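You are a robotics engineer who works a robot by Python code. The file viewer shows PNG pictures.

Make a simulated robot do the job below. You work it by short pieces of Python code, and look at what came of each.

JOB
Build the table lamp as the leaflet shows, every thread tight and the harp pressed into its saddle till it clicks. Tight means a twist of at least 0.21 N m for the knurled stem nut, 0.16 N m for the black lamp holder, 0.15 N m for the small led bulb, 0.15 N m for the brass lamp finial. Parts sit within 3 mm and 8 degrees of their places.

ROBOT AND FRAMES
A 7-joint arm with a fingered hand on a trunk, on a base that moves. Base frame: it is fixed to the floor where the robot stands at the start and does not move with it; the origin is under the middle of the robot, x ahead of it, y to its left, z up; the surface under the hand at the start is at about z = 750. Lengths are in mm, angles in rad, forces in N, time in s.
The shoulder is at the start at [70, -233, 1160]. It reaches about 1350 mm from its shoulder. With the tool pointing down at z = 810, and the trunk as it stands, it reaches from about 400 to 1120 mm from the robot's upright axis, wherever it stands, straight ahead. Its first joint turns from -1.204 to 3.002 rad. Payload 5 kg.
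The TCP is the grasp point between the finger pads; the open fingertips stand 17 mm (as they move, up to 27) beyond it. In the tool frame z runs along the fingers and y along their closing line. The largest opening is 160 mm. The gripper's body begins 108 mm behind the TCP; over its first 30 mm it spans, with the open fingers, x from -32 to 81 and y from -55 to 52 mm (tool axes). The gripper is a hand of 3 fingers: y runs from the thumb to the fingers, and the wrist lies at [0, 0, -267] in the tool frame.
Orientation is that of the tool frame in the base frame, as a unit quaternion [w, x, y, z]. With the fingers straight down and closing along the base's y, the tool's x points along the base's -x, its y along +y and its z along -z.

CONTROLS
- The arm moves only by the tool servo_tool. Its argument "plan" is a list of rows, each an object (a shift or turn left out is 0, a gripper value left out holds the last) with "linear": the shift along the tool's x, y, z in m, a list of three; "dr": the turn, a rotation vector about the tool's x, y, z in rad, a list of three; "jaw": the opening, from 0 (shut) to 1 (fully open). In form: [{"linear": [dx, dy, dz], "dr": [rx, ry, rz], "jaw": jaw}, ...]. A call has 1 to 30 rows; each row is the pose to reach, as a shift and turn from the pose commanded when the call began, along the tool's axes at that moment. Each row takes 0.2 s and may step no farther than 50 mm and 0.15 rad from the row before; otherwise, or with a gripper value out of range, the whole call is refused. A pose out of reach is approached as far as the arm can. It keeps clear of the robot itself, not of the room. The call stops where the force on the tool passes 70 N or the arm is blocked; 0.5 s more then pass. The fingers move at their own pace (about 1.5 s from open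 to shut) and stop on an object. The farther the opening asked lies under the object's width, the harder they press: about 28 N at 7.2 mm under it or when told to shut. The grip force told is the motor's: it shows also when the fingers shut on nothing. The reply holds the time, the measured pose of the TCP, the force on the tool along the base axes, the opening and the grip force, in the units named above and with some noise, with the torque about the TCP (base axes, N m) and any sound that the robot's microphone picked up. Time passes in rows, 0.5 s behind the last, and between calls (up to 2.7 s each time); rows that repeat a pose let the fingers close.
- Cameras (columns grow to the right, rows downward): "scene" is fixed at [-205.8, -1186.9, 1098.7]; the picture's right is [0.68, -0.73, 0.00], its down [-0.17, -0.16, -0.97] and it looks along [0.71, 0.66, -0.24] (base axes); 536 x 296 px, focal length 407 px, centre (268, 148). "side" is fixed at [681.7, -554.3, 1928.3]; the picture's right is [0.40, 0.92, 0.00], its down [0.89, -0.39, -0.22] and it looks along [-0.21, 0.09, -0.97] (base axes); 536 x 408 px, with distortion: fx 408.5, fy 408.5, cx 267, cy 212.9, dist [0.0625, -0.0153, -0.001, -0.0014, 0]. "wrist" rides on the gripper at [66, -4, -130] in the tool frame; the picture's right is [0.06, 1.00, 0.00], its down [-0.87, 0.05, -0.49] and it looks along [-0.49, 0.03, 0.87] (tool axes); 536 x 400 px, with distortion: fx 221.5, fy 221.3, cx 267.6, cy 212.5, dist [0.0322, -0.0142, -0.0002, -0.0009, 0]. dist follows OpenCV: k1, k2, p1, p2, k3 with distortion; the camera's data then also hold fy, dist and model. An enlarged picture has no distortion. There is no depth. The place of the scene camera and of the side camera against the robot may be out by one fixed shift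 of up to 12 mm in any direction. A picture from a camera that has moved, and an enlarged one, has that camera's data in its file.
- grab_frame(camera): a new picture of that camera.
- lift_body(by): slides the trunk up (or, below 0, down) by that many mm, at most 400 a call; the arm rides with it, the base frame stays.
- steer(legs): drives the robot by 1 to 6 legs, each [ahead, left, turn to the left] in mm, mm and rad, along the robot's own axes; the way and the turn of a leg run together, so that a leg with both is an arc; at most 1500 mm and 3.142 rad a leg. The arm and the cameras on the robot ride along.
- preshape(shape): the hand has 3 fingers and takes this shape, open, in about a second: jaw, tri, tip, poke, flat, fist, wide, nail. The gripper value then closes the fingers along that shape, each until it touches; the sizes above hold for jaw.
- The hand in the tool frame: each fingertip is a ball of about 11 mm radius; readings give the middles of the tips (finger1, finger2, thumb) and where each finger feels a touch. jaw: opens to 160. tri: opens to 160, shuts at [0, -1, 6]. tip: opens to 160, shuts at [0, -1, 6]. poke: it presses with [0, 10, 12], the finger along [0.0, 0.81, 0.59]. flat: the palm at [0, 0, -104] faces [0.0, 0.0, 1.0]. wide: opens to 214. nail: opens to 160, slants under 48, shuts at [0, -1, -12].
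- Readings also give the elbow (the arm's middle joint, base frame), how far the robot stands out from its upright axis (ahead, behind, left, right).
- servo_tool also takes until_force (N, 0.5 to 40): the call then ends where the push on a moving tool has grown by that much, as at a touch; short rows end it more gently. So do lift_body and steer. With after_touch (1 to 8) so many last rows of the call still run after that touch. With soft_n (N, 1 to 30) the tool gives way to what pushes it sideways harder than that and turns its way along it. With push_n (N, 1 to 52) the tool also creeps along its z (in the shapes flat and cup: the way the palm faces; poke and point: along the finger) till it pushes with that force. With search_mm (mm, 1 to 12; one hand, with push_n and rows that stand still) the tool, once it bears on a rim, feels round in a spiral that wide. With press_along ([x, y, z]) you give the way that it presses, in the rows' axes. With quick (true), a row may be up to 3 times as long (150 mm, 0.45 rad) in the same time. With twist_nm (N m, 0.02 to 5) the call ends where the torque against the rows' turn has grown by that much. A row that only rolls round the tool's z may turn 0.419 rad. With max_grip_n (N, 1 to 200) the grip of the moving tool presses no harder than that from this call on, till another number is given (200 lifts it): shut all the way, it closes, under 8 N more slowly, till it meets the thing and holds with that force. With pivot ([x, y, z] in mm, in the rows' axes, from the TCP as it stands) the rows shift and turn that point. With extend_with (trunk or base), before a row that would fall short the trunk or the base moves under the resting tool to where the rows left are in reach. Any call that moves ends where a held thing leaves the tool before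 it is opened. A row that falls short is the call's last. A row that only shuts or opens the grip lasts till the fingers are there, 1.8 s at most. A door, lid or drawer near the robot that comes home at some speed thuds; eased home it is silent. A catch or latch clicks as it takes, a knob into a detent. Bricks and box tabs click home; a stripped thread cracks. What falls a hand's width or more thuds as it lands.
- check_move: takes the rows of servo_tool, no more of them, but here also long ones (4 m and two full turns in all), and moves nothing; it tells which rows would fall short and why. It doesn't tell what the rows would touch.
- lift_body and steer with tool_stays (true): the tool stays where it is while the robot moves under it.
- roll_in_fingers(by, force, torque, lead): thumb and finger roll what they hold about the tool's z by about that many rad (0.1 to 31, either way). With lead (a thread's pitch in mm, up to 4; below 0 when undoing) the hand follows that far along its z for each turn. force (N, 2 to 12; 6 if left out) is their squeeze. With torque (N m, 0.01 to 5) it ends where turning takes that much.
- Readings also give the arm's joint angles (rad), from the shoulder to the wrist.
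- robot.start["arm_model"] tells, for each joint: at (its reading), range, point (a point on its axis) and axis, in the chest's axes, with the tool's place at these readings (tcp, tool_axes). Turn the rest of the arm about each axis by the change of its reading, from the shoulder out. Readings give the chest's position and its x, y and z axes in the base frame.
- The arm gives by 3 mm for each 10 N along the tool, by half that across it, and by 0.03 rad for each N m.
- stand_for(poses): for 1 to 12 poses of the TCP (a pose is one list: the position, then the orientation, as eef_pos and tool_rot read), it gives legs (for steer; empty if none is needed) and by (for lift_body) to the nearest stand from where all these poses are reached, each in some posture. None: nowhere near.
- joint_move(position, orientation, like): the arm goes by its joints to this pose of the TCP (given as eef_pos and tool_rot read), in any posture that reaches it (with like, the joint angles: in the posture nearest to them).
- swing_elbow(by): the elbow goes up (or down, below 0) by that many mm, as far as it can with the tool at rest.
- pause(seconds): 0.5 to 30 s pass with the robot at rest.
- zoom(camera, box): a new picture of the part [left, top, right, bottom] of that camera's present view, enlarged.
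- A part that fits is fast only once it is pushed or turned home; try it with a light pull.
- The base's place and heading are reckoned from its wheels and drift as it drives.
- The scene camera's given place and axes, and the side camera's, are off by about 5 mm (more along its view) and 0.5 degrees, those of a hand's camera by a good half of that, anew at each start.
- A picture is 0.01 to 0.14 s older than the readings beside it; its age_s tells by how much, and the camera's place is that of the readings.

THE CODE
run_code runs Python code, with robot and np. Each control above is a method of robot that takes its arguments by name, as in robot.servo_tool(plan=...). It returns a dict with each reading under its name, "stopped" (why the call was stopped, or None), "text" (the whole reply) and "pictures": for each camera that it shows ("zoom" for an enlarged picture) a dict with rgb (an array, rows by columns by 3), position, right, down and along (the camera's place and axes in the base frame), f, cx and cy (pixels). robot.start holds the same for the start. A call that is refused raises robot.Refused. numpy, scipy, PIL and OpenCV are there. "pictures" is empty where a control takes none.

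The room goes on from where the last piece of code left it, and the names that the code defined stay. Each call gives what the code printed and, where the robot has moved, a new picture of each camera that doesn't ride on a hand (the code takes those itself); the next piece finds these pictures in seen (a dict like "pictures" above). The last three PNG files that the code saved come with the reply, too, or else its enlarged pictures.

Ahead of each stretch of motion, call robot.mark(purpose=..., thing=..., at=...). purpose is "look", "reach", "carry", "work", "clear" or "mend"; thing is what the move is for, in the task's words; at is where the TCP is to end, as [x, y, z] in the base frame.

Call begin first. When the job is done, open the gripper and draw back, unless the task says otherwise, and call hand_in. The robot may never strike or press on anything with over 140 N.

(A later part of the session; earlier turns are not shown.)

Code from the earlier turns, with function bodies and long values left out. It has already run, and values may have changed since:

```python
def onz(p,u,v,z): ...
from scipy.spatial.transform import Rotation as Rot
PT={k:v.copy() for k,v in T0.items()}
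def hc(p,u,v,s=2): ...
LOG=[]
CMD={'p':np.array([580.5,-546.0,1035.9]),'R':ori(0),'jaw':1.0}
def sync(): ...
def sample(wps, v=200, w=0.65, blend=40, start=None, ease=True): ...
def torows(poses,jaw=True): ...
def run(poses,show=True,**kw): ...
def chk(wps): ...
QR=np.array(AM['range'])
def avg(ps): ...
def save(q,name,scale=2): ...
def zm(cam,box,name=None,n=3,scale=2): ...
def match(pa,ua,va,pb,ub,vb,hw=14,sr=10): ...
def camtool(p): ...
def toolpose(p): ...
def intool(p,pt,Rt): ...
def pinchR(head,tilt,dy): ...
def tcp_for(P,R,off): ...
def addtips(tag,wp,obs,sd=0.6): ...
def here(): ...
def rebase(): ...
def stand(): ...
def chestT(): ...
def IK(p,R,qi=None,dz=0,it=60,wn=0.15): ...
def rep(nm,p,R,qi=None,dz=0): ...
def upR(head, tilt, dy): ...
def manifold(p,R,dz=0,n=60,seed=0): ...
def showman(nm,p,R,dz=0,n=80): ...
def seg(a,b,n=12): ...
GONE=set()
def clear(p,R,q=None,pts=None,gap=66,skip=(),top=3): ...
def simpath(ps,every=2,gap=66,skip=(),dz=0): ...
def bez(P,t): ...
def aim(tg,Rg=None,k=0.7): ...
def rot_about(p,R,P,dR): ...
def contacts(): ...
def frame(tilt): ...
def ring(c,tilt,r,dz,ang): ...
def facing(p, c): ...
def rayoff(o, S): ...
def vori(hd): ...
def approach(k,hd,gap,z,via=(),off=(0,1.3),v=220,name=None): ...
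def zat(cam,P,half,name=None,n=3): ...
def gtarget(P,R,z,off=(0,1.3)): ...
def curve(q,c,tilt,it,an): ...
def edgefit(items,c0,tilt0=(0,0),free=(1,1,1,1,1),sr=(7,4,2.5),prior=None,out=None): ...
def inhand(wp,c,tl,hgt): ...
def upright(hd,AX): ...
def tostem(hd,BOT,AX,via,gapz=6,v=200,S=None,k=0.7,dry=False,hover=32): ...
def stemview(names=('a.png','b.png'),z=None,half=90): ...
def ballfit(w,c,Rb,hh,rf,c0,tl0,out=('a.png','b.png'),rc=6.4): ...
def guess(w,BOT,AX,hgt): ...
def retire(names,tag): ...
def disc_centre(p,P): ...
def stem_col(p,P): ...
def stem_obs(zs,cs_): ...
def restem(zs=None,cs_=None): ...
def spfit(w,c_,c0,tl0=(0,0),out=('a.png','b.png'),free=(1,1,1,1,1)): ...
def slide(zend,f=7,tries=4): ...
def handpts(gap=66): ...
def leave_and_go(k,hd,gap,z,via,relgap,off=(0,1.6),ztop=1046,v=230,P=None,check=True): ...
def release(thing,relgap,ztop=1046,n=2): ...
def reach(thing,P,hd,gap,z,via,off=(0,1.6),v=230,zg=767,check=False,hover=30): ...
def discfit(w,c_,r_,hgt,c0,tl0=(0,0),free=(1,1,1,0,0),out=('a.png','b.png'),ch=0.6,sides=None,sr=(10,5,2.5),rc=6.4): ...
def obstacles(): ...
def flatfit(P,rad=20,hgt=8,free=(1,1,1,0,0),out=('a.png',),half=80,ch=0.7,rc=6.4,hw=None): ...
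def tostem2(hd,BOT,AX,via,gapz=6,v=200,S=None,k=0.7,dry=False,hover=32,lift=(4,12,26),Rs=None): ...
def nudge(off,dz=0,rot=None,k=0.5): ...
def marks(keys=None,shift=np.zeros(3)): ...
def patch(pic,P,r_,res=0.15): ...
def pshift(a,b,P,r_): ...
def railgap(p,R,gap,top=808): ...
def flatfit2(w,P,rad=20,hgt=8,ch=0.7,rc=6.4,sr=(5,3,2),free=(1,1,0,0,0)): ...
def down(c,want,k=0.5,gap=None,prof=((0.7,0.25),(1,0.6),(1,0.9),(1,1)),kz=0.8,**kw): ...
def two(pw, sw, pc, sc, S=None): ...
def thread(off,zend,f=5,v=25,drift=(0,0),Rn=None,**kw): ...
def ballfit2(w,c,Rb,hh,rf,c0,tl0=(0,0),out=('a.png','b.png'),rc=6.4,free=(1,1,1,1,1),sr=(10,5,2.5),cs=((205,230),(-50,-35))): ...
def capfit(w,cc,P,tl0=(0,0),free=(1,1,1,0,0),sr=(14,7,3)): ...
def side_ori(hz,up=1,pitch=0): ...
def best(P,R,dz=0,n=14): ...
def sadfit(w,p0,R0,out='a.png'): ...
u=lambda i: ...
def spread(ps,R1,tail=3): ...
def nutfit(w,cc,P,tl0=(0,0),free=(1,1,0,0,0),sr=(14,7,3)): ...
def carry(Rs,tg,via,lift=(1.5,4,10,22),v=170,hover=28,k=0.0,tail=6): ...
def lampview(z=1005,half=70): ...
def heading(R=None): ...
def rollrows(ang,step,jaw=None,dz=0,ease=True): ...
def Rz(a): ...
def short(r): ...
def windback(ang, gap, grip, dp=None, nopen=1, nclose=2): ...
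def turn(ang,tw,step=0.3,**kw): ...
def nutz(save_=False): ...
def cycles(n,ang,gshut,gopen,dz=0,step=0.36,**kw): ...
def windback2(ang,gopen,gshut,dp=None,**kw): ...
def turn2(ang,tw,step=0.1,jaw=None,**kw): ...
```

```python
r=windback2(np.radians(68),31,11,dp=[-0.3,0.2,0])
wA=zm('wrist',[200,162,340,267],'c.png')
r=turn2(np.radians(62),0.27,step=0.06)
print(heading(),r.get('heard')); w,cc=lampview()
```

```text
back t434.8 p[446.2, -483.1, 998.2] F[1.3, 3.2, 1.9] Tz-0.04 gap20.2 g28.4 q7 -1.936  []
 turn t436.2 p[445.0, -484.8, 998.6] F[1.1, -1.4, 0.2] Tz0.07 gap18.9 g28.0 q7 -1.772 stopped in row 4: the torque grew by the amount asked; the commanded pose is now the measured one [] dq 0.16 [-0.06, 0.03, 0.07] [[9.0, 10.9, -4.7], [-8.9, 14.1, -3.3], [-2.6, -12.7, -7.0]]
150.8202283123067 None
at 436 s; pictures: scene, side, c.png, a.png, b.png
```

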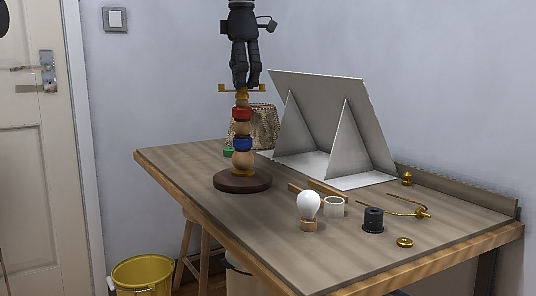

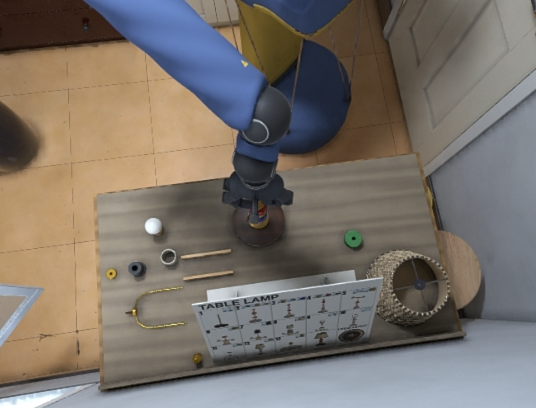

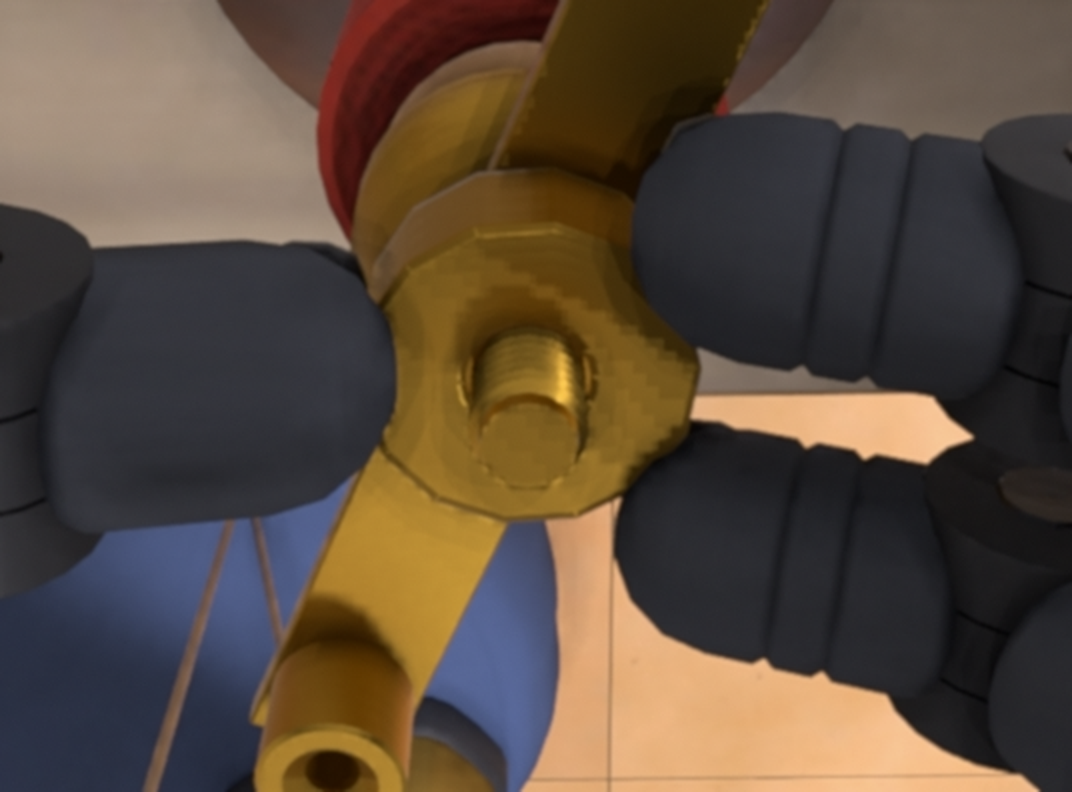

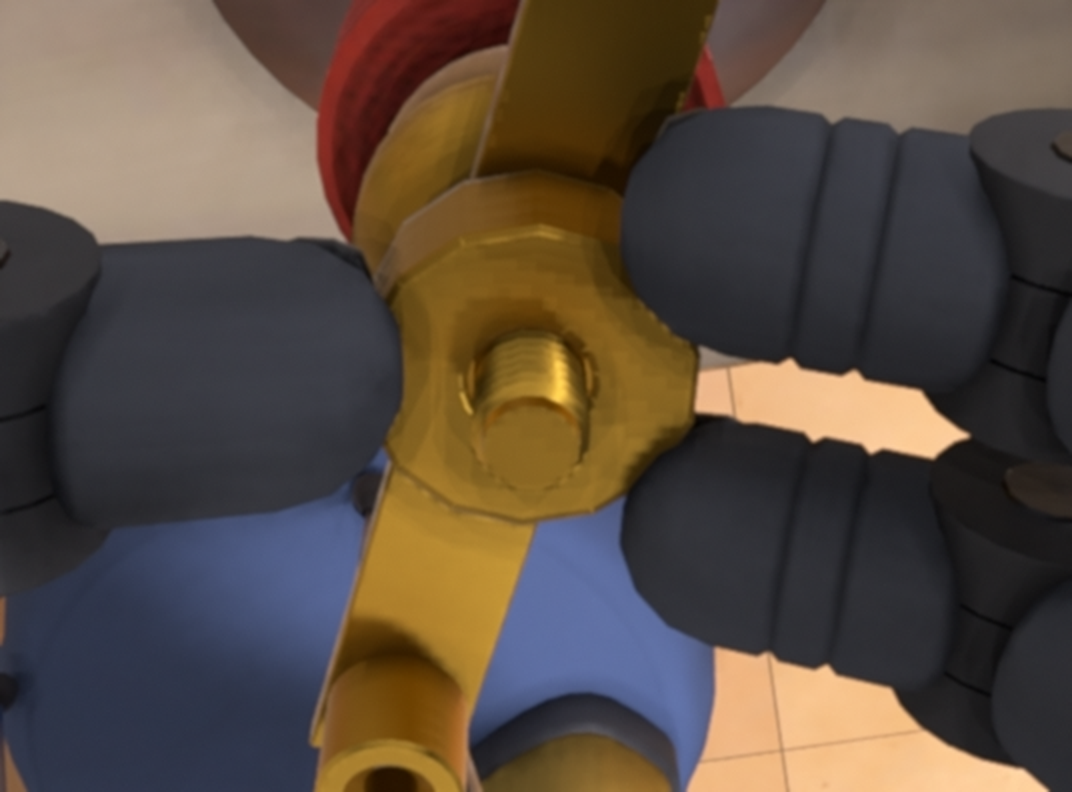

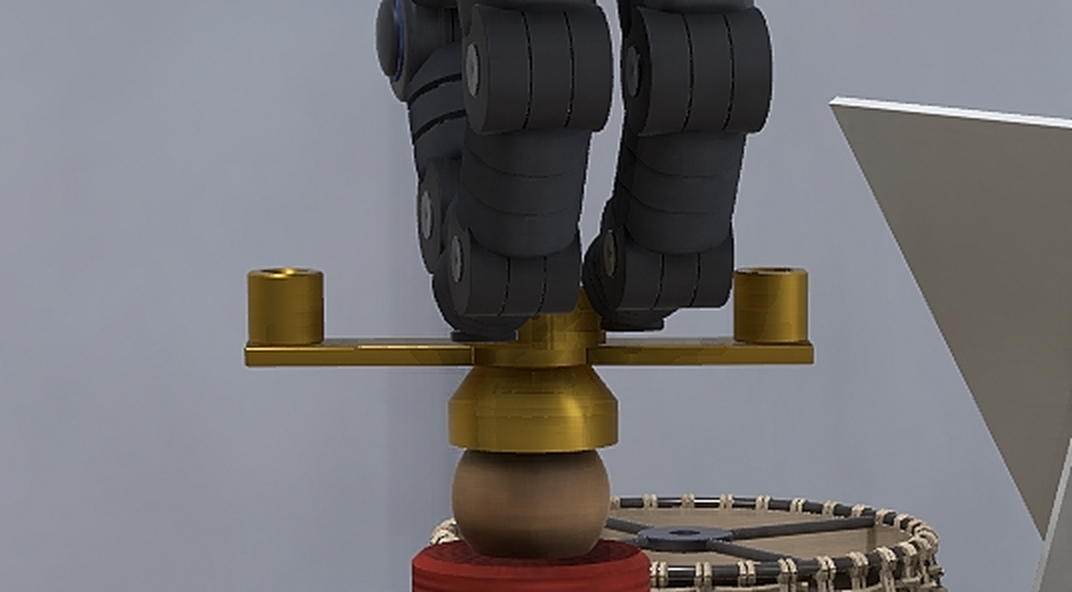

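```python
sync(); CMD['p'][2]=997.3
p0=CMD['p'].copy()
r=turn2(0.8,0.28,step=0.06)
print(heading(),r.get('heard')); w,cc=lampview()
```

```text
turn t441.7 p[444.2, -484.1, 998.7] F[-2.7, -0.7, 2.4] Tz0.35 gap18.7 g27.9 q7 -0.988  [] dq 0.78 [-0.01, -0.01, 0.35] [[9.5, 10.3, -4.3], [-8.4, 16.6, -3.3], [1.4, -10.8, -7.3]]
104.6179566776413 None
at 442 s; pictures: scene, side, a.png, b.png
```

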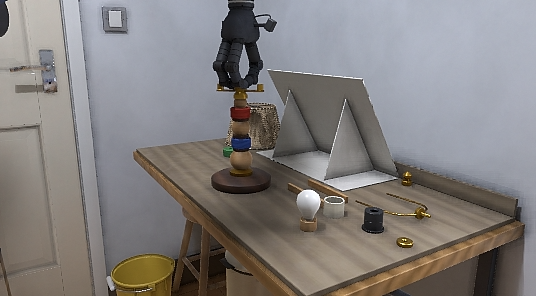

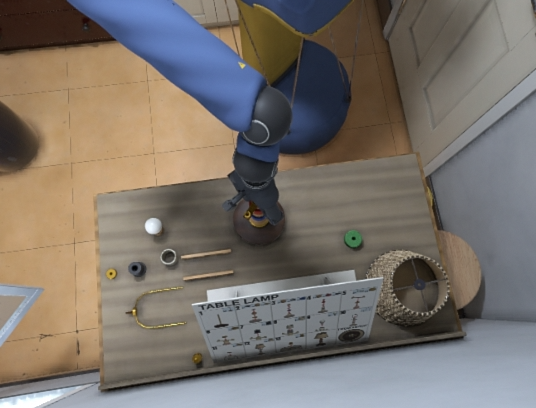

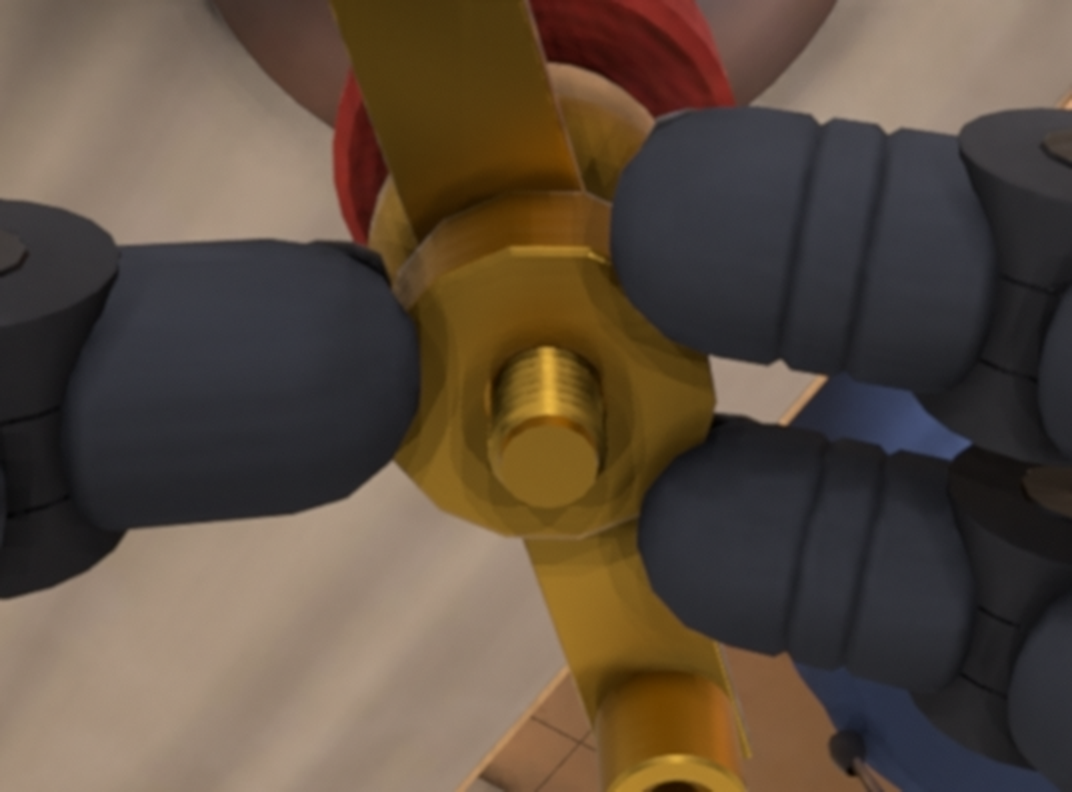

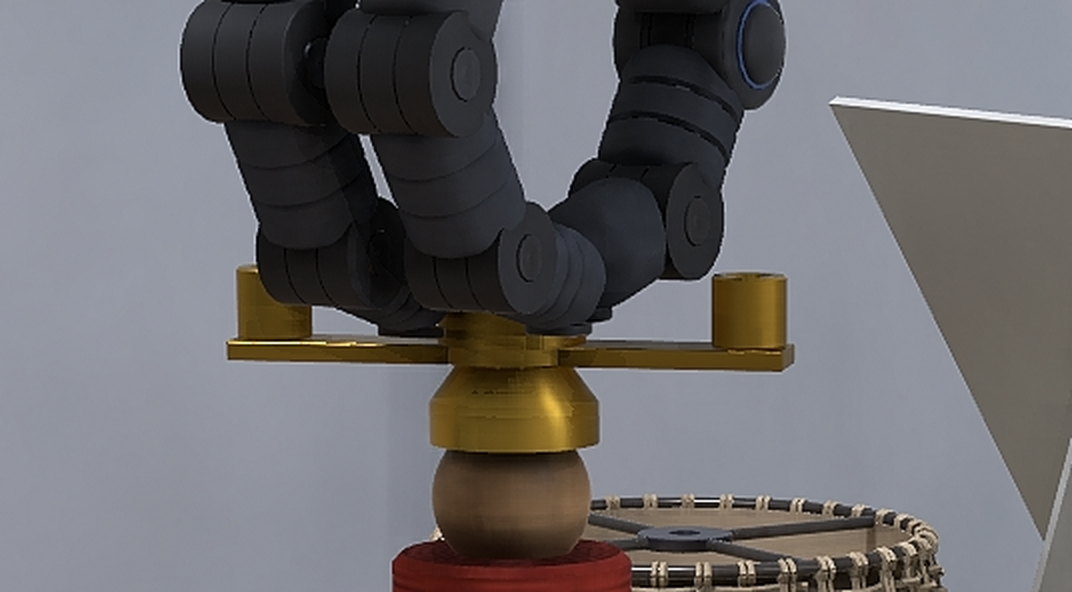

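```python
sync(); CMD['jaw']=11/160
r=release('knurled stem nut',40,ztop=1045)
for hd in(70,95,115,135,160):
    R=vori(hd); tg=gtarget(PT['holder'],R,775,(0,1)); q,e,pts=IK(tg,R); print(hd,round(e),np.minimum(q-QR[:,0],QR[:,1]-q).min().round(2),clear(tg,R,q,pts,gap=42,skip=('holder',),top=4))
q=zat('scene',[446,-483,830],60,'c.png'); qs2=zat('side',PT['holder'],45,'b.png'); qh=zat('scene',PT['holder']-[0,0,15],45,'a.png')
```

```text
clock: 444.2 | eef_pos: [444.8, -484.2, 1042.7] | tool_rot: [0.003, 0.79, -0.613, 0.001] | force: [-0.1, -0.8, 0.4] | wrist_torque: [0.02, 0.02, 0.03] | finger_gap: 39.1 | gripper_force: 0.0 | fingertips: [[14.9, 31.1, -12.7], [-15.2, 31.4, -10.9], [0.0, -32.4, -12.4]] | elbow: [53.1, -651.6, 1508.8] | joints allow a turn about the tool's z of: [4.014, -2.094]
70 0 0.47 [(11, 'harpw'), (12, 'table'), (27, 'bulb'), (31, 'hub')]
95 0 0.47 [(5, 'harpw'), (12, 'table'), (43, 'hub'), (47, 'bulb')]
115 0 0.47 [(12, 'table'), (13, 'harpw'), (47, 'sleeve'), (62, 'hub')]
135 0 0.46 [(12, 'table'), (26, 'sleeve'), (27, 'harpw'), (82, 'bulb')]
160 0 0.45 [(2, 'sleeve'), (12, 'table'), (50, 'harpw'), (74, 'bulb')]
at 444 s; pictures: scene, side, c.png, b.png, a.png
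```

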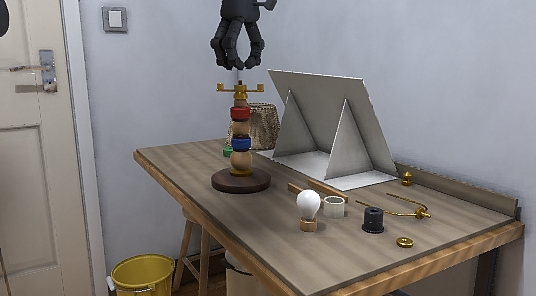

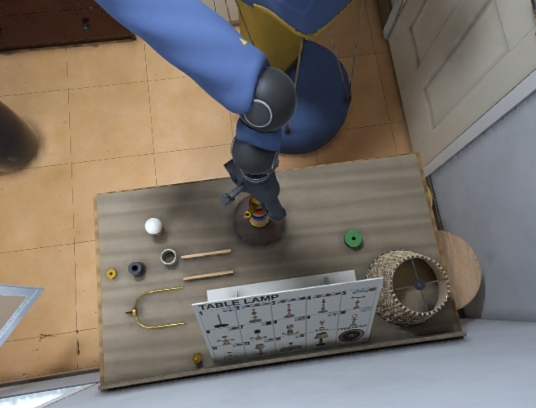

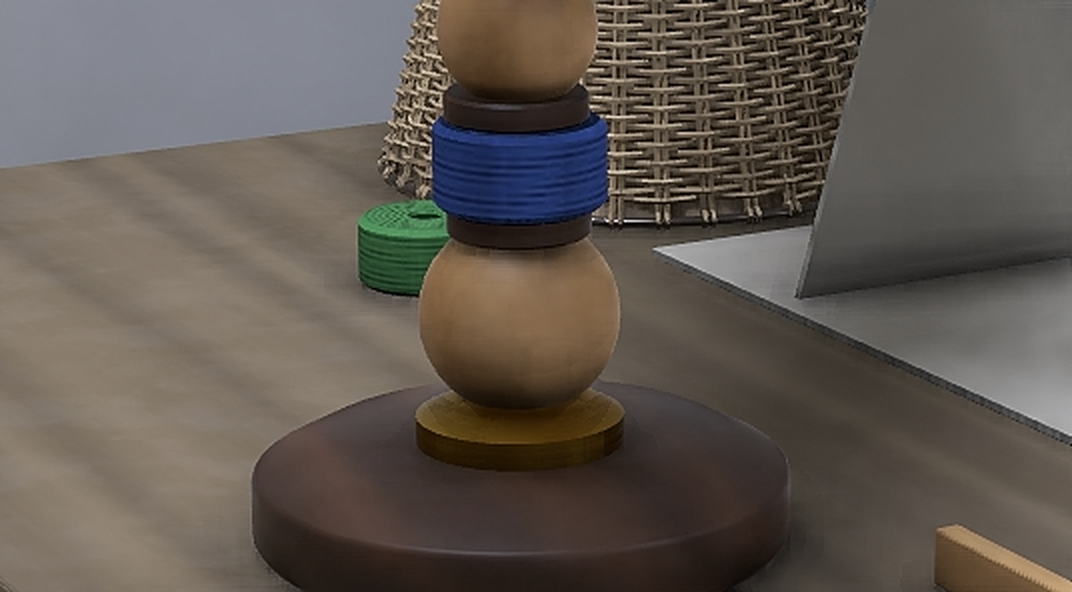

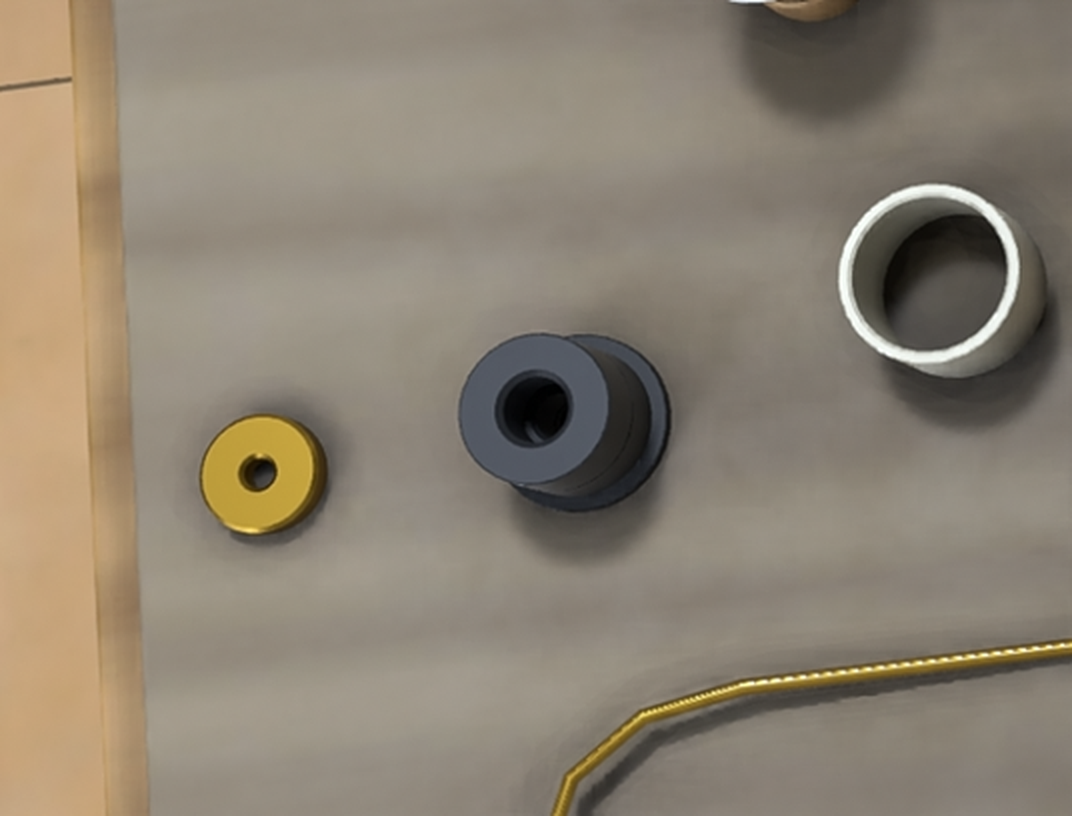

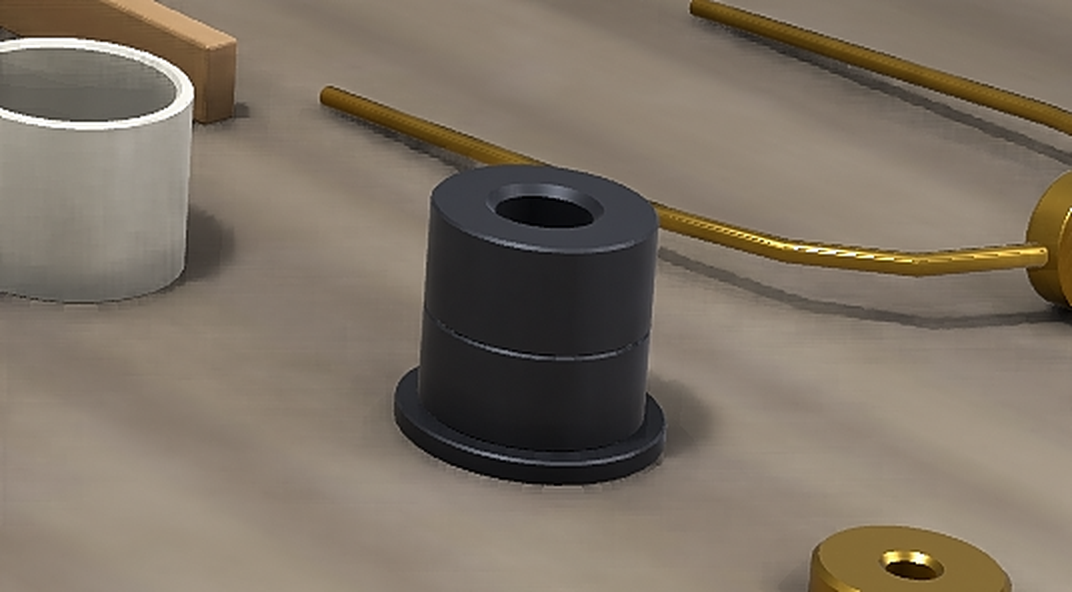

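```python
def reach2(thing,g,R,gap,via,zg,v=220,hover=30,tail=1,check=False):
    p,Rh=here(); sv=dict(CMD); CMD['p']=CMD['p']+0.6*(p-CMD['p']); CMD['R']=Rh
    ps=sample([(a,None,gap) for a in via]+[(g+[0,0,hover],None,gap),(g,None,gap)],v=v,blend=60); ps=spread(ps,R,tail)+[(g,R,gap/160)]*2
    mt=max(np.linalg.norm(Rot.from_matrix(a[1].T@b[1]).as_rotvec()) for a,b in zip(ps[:-1],ps[1:]))
    if check or mt>0.149:
        simpath(ps,2); print(len(ps),'max turn',mt,robot.check_move(plan=torows(ps[:30],False))['text'].split('\n')[0]); CMD.update(sv); return
    robot.mark(purpose='reach',thing=thing,at=[float(g[0]),float(g[1]),zg])
    r=run(ps); print('off',(here()[0]-g).round(1)); return r
R=vori(135); g=gtarget(PT['holder'],R,808,(0,0.3))
r=reach2('black lamp holder',g,R,42,[[440,-610,1038],[438,-820,900]],777)
w=zat('wrist',PT['holder'],80)
def holdfit(w,cc,P,tl0=(0,0),free=(1,1,0,0,0),sr=(14,7,3)):
    it=[(w,8.9,0,(-180,180)),(w,17.2,-0.2,(100,260)),(w,17.0,0,(-60,60)),(w,20.5,-36.5,(-40,40))]
    if cc is not None: it+=[(cc,20.3,-36.9,(-70,70)),(cc,17.4,(-24,-32),-1,'C'),(cc,17.4,(-24,-32),1,'C')]
    c,tl,m=edgefit(it,P,tl0,free=free,sr=sr,out=('a.png','b.png'),prior=lambda z:np.r_[z[3:]/0.03,(z[2]-P[2])/0.5]); p,R=toolpose(w); print(c.round(1),tl.round(3),round(m,2),'in tool',(R.T@(c-p)).round(1)); return c,tl
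c,tl=holdfit(w,None,PT['holder'])
zs=zat('side',PT['stem1'],45,'c.png'); cs_=zat('scene',PT['stem1']-[0,0,10],45,'b.png')
```

```text
clock: 447.1 | eef_pos: [441.9, -848.4, 808.4] | tool_rot: [0.004, 0.924, -0.383, -0.004] | force: [1.0, 0.5, 0.3] | mean force: [0.04, 0.26, -0.3] | wrist_torque: [0.03, -0.01, -0.01] | finger_gap: 41.2 | gripper_force: 0.1 | fingertips: [[14.9, 31.1, -12.7], [-14.7, 32.3, -10.9], [0.2, -33.4, -13.1]] | elbow: [90.3, -710.0, 1406.3] | joints allow a turn about the tool's z of: [5.411, -1.745]
off [2.8 0.1 0.5]
[ 441.  -849.8  799.2] [0. 0.] 0.58 in tool [-0.1  1.   9.4]
at 447 s; pictures: scene, side, a.png, c.png, b.png
```

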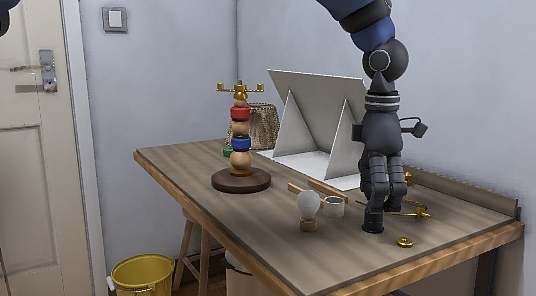

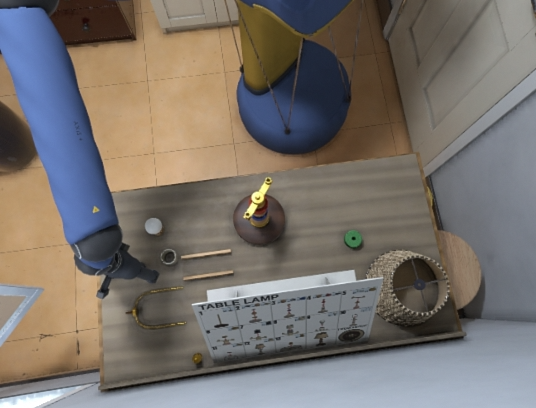

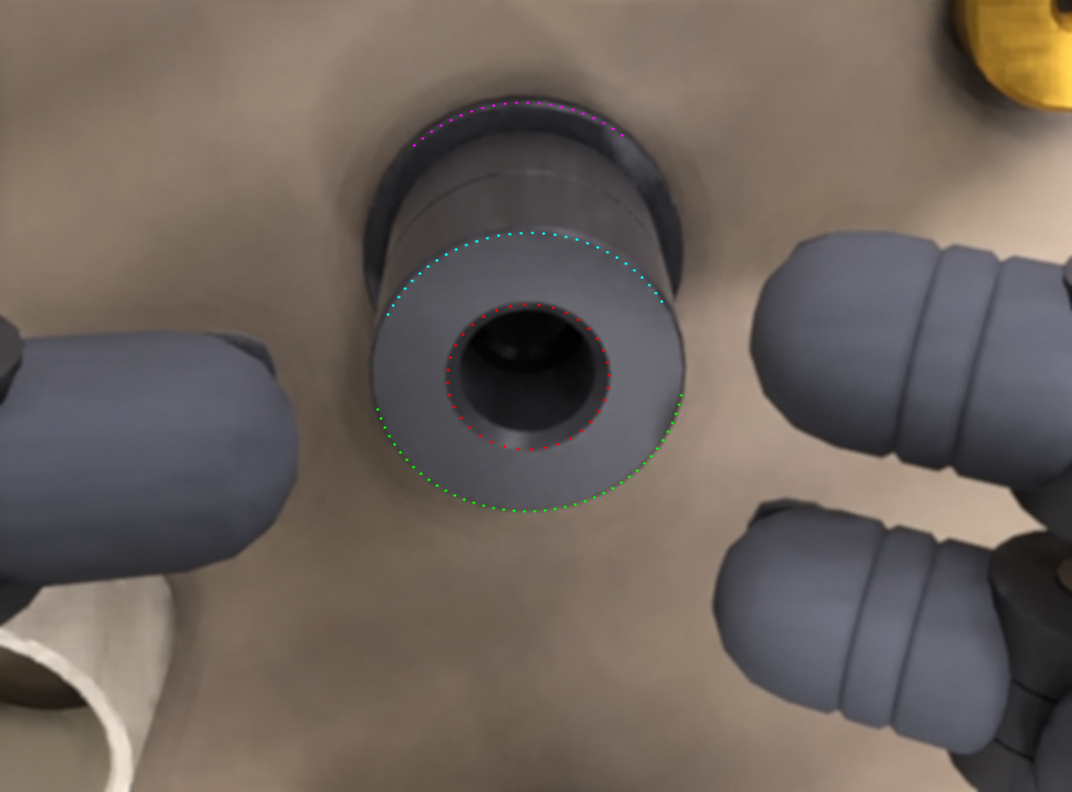

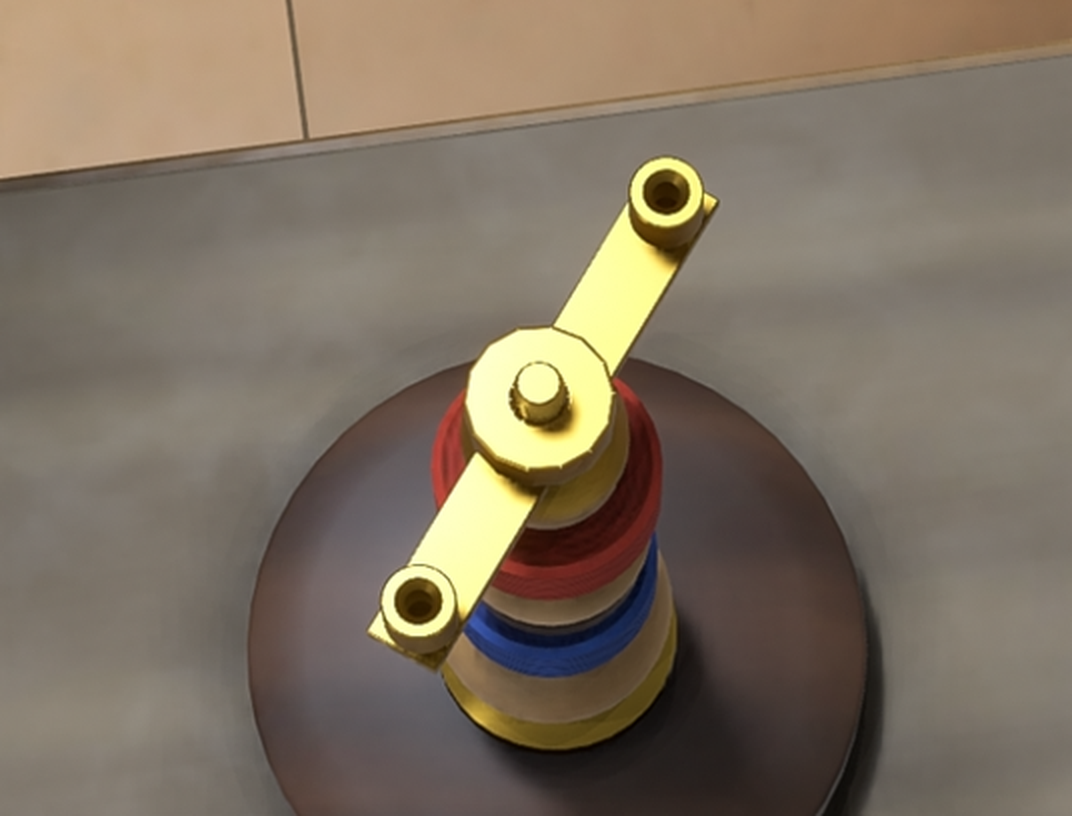

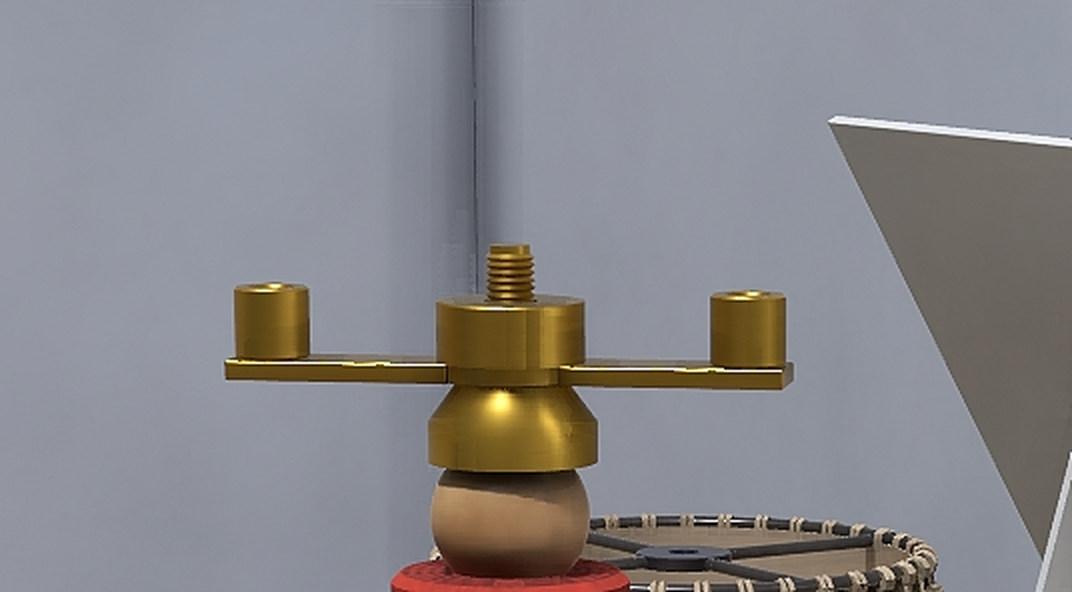

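```python
Sn=onz(*hc(zs,539,383),1018.8); print(Sn,rayoff(hc(cs_,510,250),Sn))
Sn=Sn+0.6*rayoff(hc(cs_,510,250),Sn); d=Sn-PT['stem1']; d[2]=0; PT['stem1']=PT['stem1']+d; PT['stem0']=PT['stem0']+d; S1=PT['stem1']
kA=onz(*hc(zs,666,191),1010.3); kB=onz(*hc(zs,419,601),1010.3); print(S1,kA,kB,np.linalg.norm(kA-kB),(kA+kB)/2,np.degrees(np.arctan2(*(kB-kA)[1::-1])))
r=down(c,(0,0.3,-22.5),k=0.5,kz=0.4,prof=((0.7,0.3),(1,0.7),(1,0.93),(1,1)))
w=zat('wrist',PT['holder'],90); c,tl=holdfit(w,None,c); p,Rh=toolpose(w); t=Rh.T@(c-p)
if abs(t[0])<2.5:
    p0=CMD['p']+Rh@np.array([0.5*t[0],0,0])
    r=run([(p0,CMD['R'],0.0)]*2,max_grip_n=14)
    w=zat('wrist',PT['holder'],90); c,tl=holdfit(w,None,c,free=(1,1,0,1,1))
```

```text
[ 441.74038522 -480.65470941 1018.8       ] [-0.05070723  0.04663584 -0.        ]
[ 441.70996088 -480.6267279  1018.78      ] [ 413.25569137 -441.47991251 1010.3       ] [ 470.58334118 -518.34169958 1010.3       ] 95.88635848647922 [ 441.91951628 -479.91080605 1010.3       ] -53.28244637030816
e [2.8 0.1 0.5] d [  0.6  -0.9 -31.5] des [ 441.  -849.7  776.7]
clock: 448.4 | eef_pos: [441.4, -850.7, 778.7] | tool_rot: [0.004, 0.923, -0.384, -0.004] | force: [-0.6, 0.1, 0.1] | wrist_torque: [0.0, 0.0, -0.01] | finger_gap: 41.2 | gripper_force: 0.0 | fingertips: [[14.9, 31.1, -12.7], [-14.7, 32.3, -10.9], [0.2, -33.4, -13.1]] | elbow: [97.4, -716.2, 1385.1] | joints allow a turn about the tool's z of: [5.411, -1.745]
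[ 440.5 -849.4  799.2] [0. 0.] 0.49 in tool [ -0.4  -0.3 -21.8]
clock: 450.1 | eef_pos: [441.4, -850.6, 778.6] | tool_rot: [0.004, 0.923, -0.384, -0.004] | force: [-0.2, -0.2, 0.2] | wrist_torque: [-0.04, 0.02, 0.0] | finger_gap: 26.4 | gripper_force: 9.9 | fingertips: [[15.0, 21.2, -11.2], [-14.7, 22.4, -12.2], [0.4, -25.8, -14.1]] | touch: [[9.6, 14.8, -9.7], [-9.4, 16.3, -8.2], [0.3, -15.4, -14.7]] | elbow: [97.4, -716.2, 1385.1] | joints allow a turn about the tool's z of: [5.411, -1.745]
[ 439.2 -849.9  799.2] [ 0.02  -0.008] 0.42 in tool [ -1.    1.  -21.9]
at 450 s; pictures: scene, side, a.png
```

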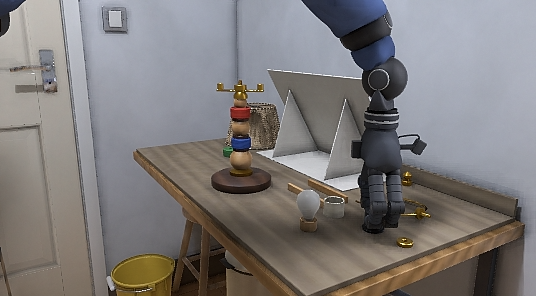

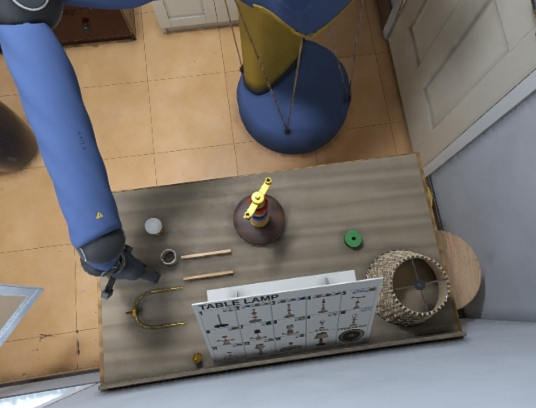

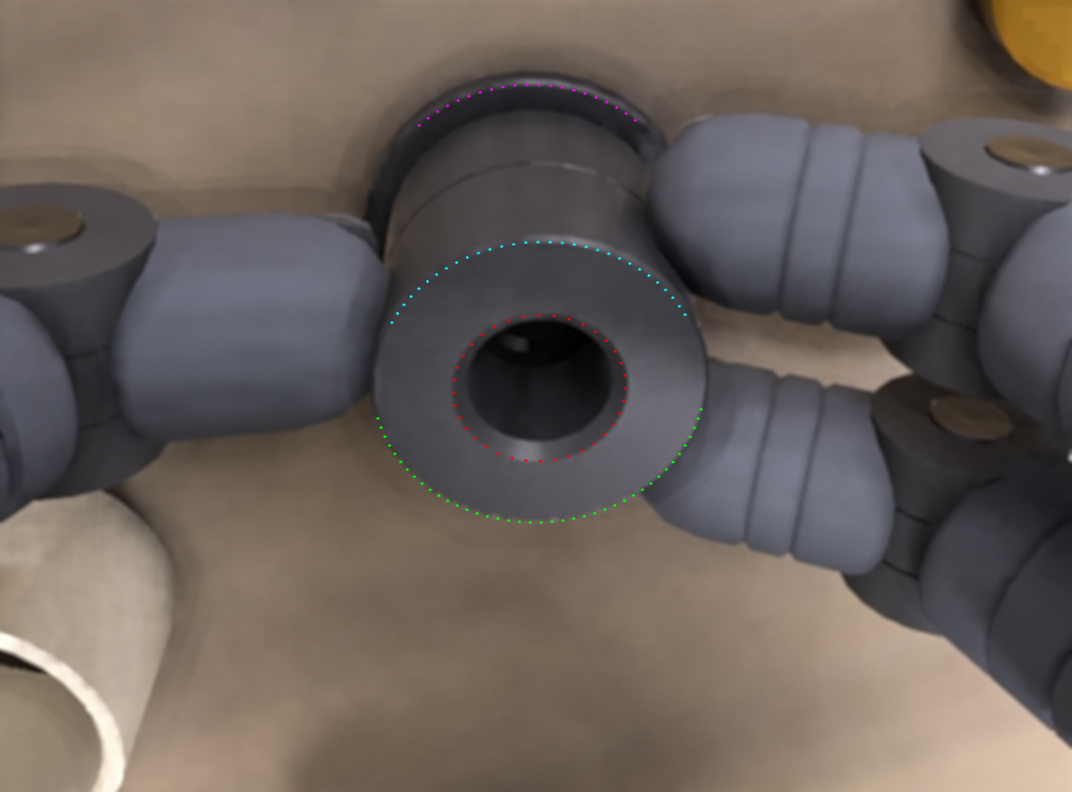

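```python
GONE.add('holder')
p,Rh=toolpose(w); AX=Rh.T@np.array([0,0,1.]); BOT=Rh.T@(c-[0,0,37]-p); print(BOT,AX); p0=CMD['p'].copy()
Rs=upright(172,AX); tg=PT['stem1']+[0,0,6]-Rs@BOT
ps=carry(Rs,tg,[p0+[0,5,110],[438,-760,980],[440,-600,1072]],lift=(4,16),v=200)
robot.mark(purpose='carry',thing='black lamp holder',at=[442,-481,1027])
r=run(ps)
w=zm('wrist',[180,110,360,245]); cc=zat('scene',PT['stem1']+[0,0,15],45)
def holdfit(w,cc,P,tl0=(0,0),free=(1,1,0,0,0),sr=(14,7,3)):
    it=[(w,8.9,0,(-180,180)),(w,17.2,-0.2,(100,260)),(w,17.0,0,(-60,60)),(w,17.4,-18.5,(-30,30))]
    if cc is not None: it+=[(cc,20.3,-36.9,(-70,70)),(cc,17.4,(-26,-32),-1,'C'),(cc,17.4,(-26,-32),1,'C'),(cc,20.6,(-34.7,-36.3),-1,'C'),(cc,20.6,(-34.7,-36.3),1,'C')]
    c,tl,m=edgefit(it,P,tl0,free=free,sr=sr,out=('a.png','b.png'),prior=lambda z:np.r_[z[3:]/0.02,(z[2]-P[2])/0.5]); p,R=toolpose(w); print(c.round(1),tl.round(3),round(m,2),'in tool',(R.T@(c-p)).round(1)); return c,tl
c,tl=holdfit(w,cc,*guess(w,BOT,AX,37),free=(1,1,1,1,1),sr=(10,5,2.5)); print(inhand(w,c,tl,37),c-37*frame(tl)[:,2]-PT['stem1'],here()[0]-CMD['p'])
```

```text
[-0.93752574  0.5981243  15.08166086] [-0.00065014  0.01066542 -0.99994291]
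22 max turn 0.046
clock: 454.6 | eef_pos: [445.0, -480.8, 1040.6] | tool_rot: [0.006, 0.998, -0.069, 0.001] | force: [0.2, -0.9, -0.6] | wrist_torque: [0.01, -0.01, 0.02] | finger_gap: 24.8 | gripper_force: 10.0 | fingertips: [[15.5, 21.0, -12.2], [-14.7, 22.4, -12.2], [0.2, -26.2, -12.3]] | touch: [[9.6, 13.7, -8.2], [-9.1, 15.9, -5.8], [-0.4, -16.3, -12.9]] | elbow: [53.3, -632.8, 1531.9] | joints allow a turn about the tool's z of: [5.061, -0.873]
[ 442.3 -480.5 1061.3] [ 0.004 -0.004] 0.35 in tool [ -1.1   0.6 -20.4]
(array([-1.10134416, -0.04088862, 16.59509853]), array([-0.00065395,  0.01787955, -0.99983993])) [0.68316456 0.25771557 5.516972  ] [ 1.32606631 -0.51802713  0.92255655]
at 455 s; pictures: scene, side, a.png, b.png
```

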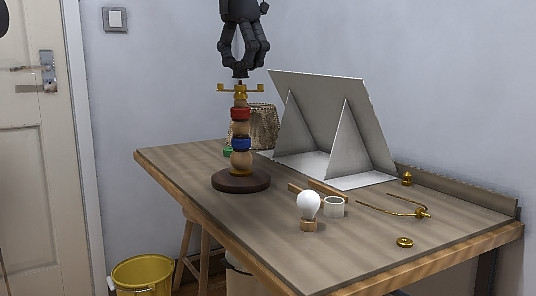

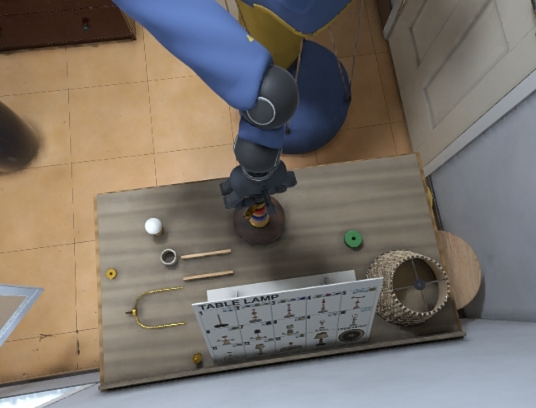

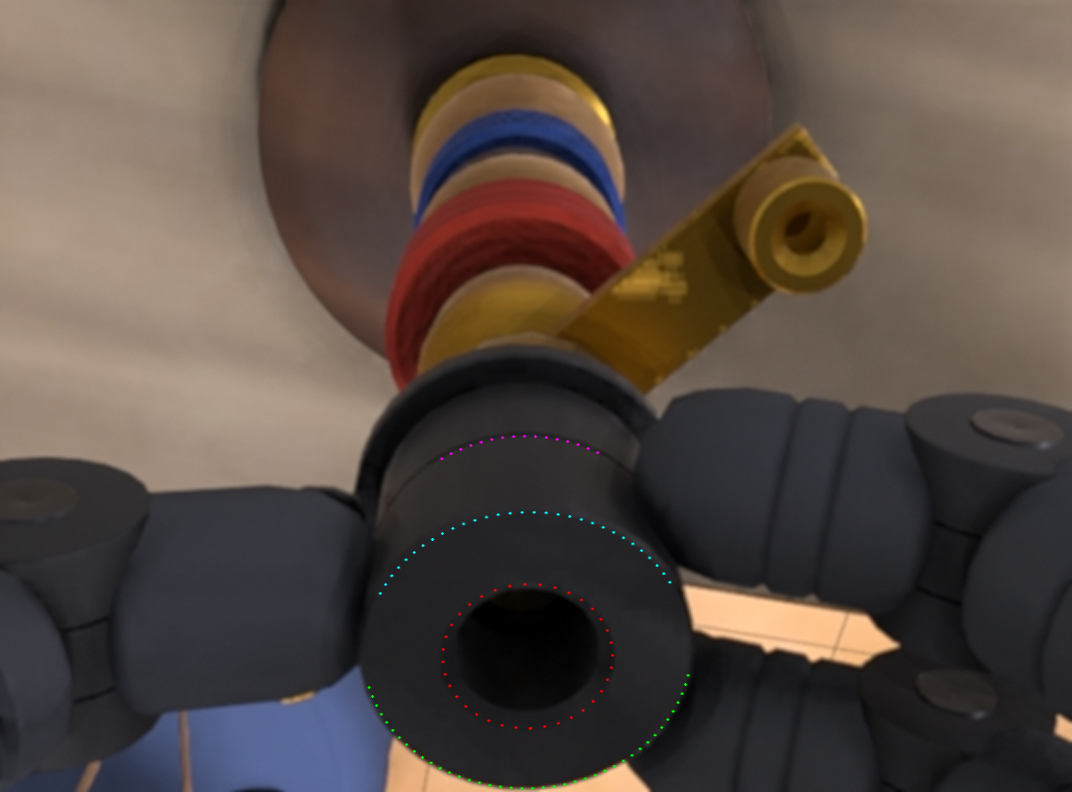

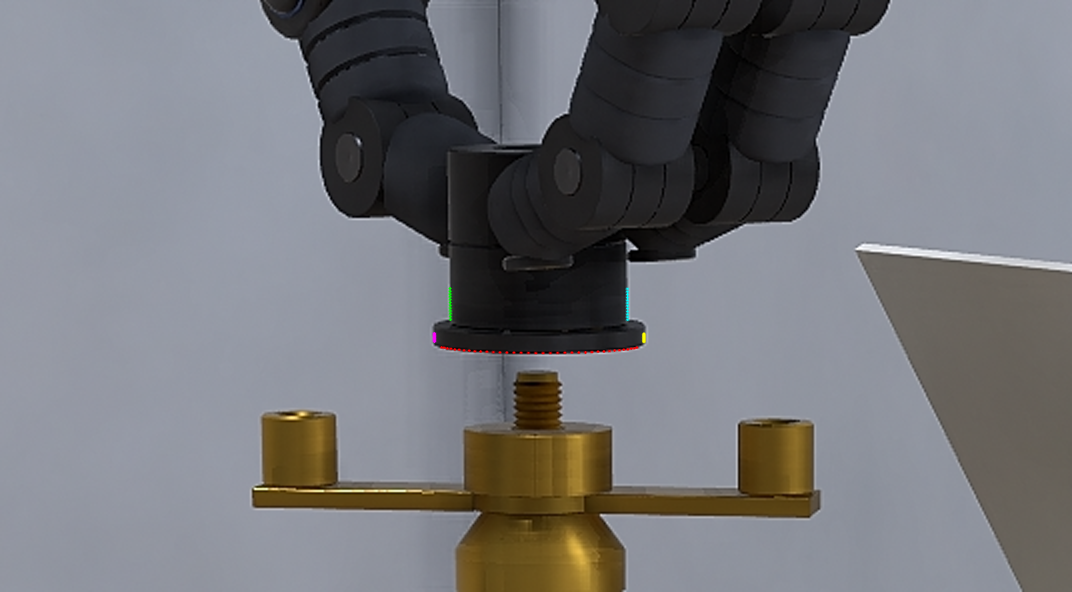

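```python
off=two(c-37*frame(tl)[:,2],hc(w,521,336),hc(cc,540,345),hc(cc,537.5,374))
p0=CMD['p']-off*0.7
r=run([(p0+[0,0,-z],CMD['R'],0.0) for z in(1,3.5,6,8,10,11.5,13,14.5,16,17.5)],until_force=3)
cc=zat('scene',PT['stem1']+[0,0,15],45,'b.png'); print(here()[0])
```

```text
per camera [0.89 0.55] off [1.51 0.84]
clock: 456.5 | eef_pos: [443.1, -480.4, 1030.4] | tool_rot: [0.007, 0.998, -0.07, 0.0] | force: [1.1, -2.6, -0.4] | wrist_torque: [-0.02, 0.02, 0.02] | finger_gap: 24.4 | gripper_force: 11.3 | fingertips: [[15.5, 21.0, -12.2], [-14.7, 22.4, -12.2], [0.2, -26.2, -12.3]] | touch: [[10.4, 13.4, -6.7], [-9.4, 16.2, -5.7], [0.7, -17.0, -12.7]] | elbow: [53.9, -636.4, 1527.4] | joints allow a turn about the tool's z of: [5.061, -0.873] | stopped in row 7: the force on the tool changed by as much as was asked; the commanded pose now lies on the row's line, as far along as the tool got
[ 442.4896554  -480.59790887 1030.60188822]
at 456 s; pictures: scene, side, b.png
```

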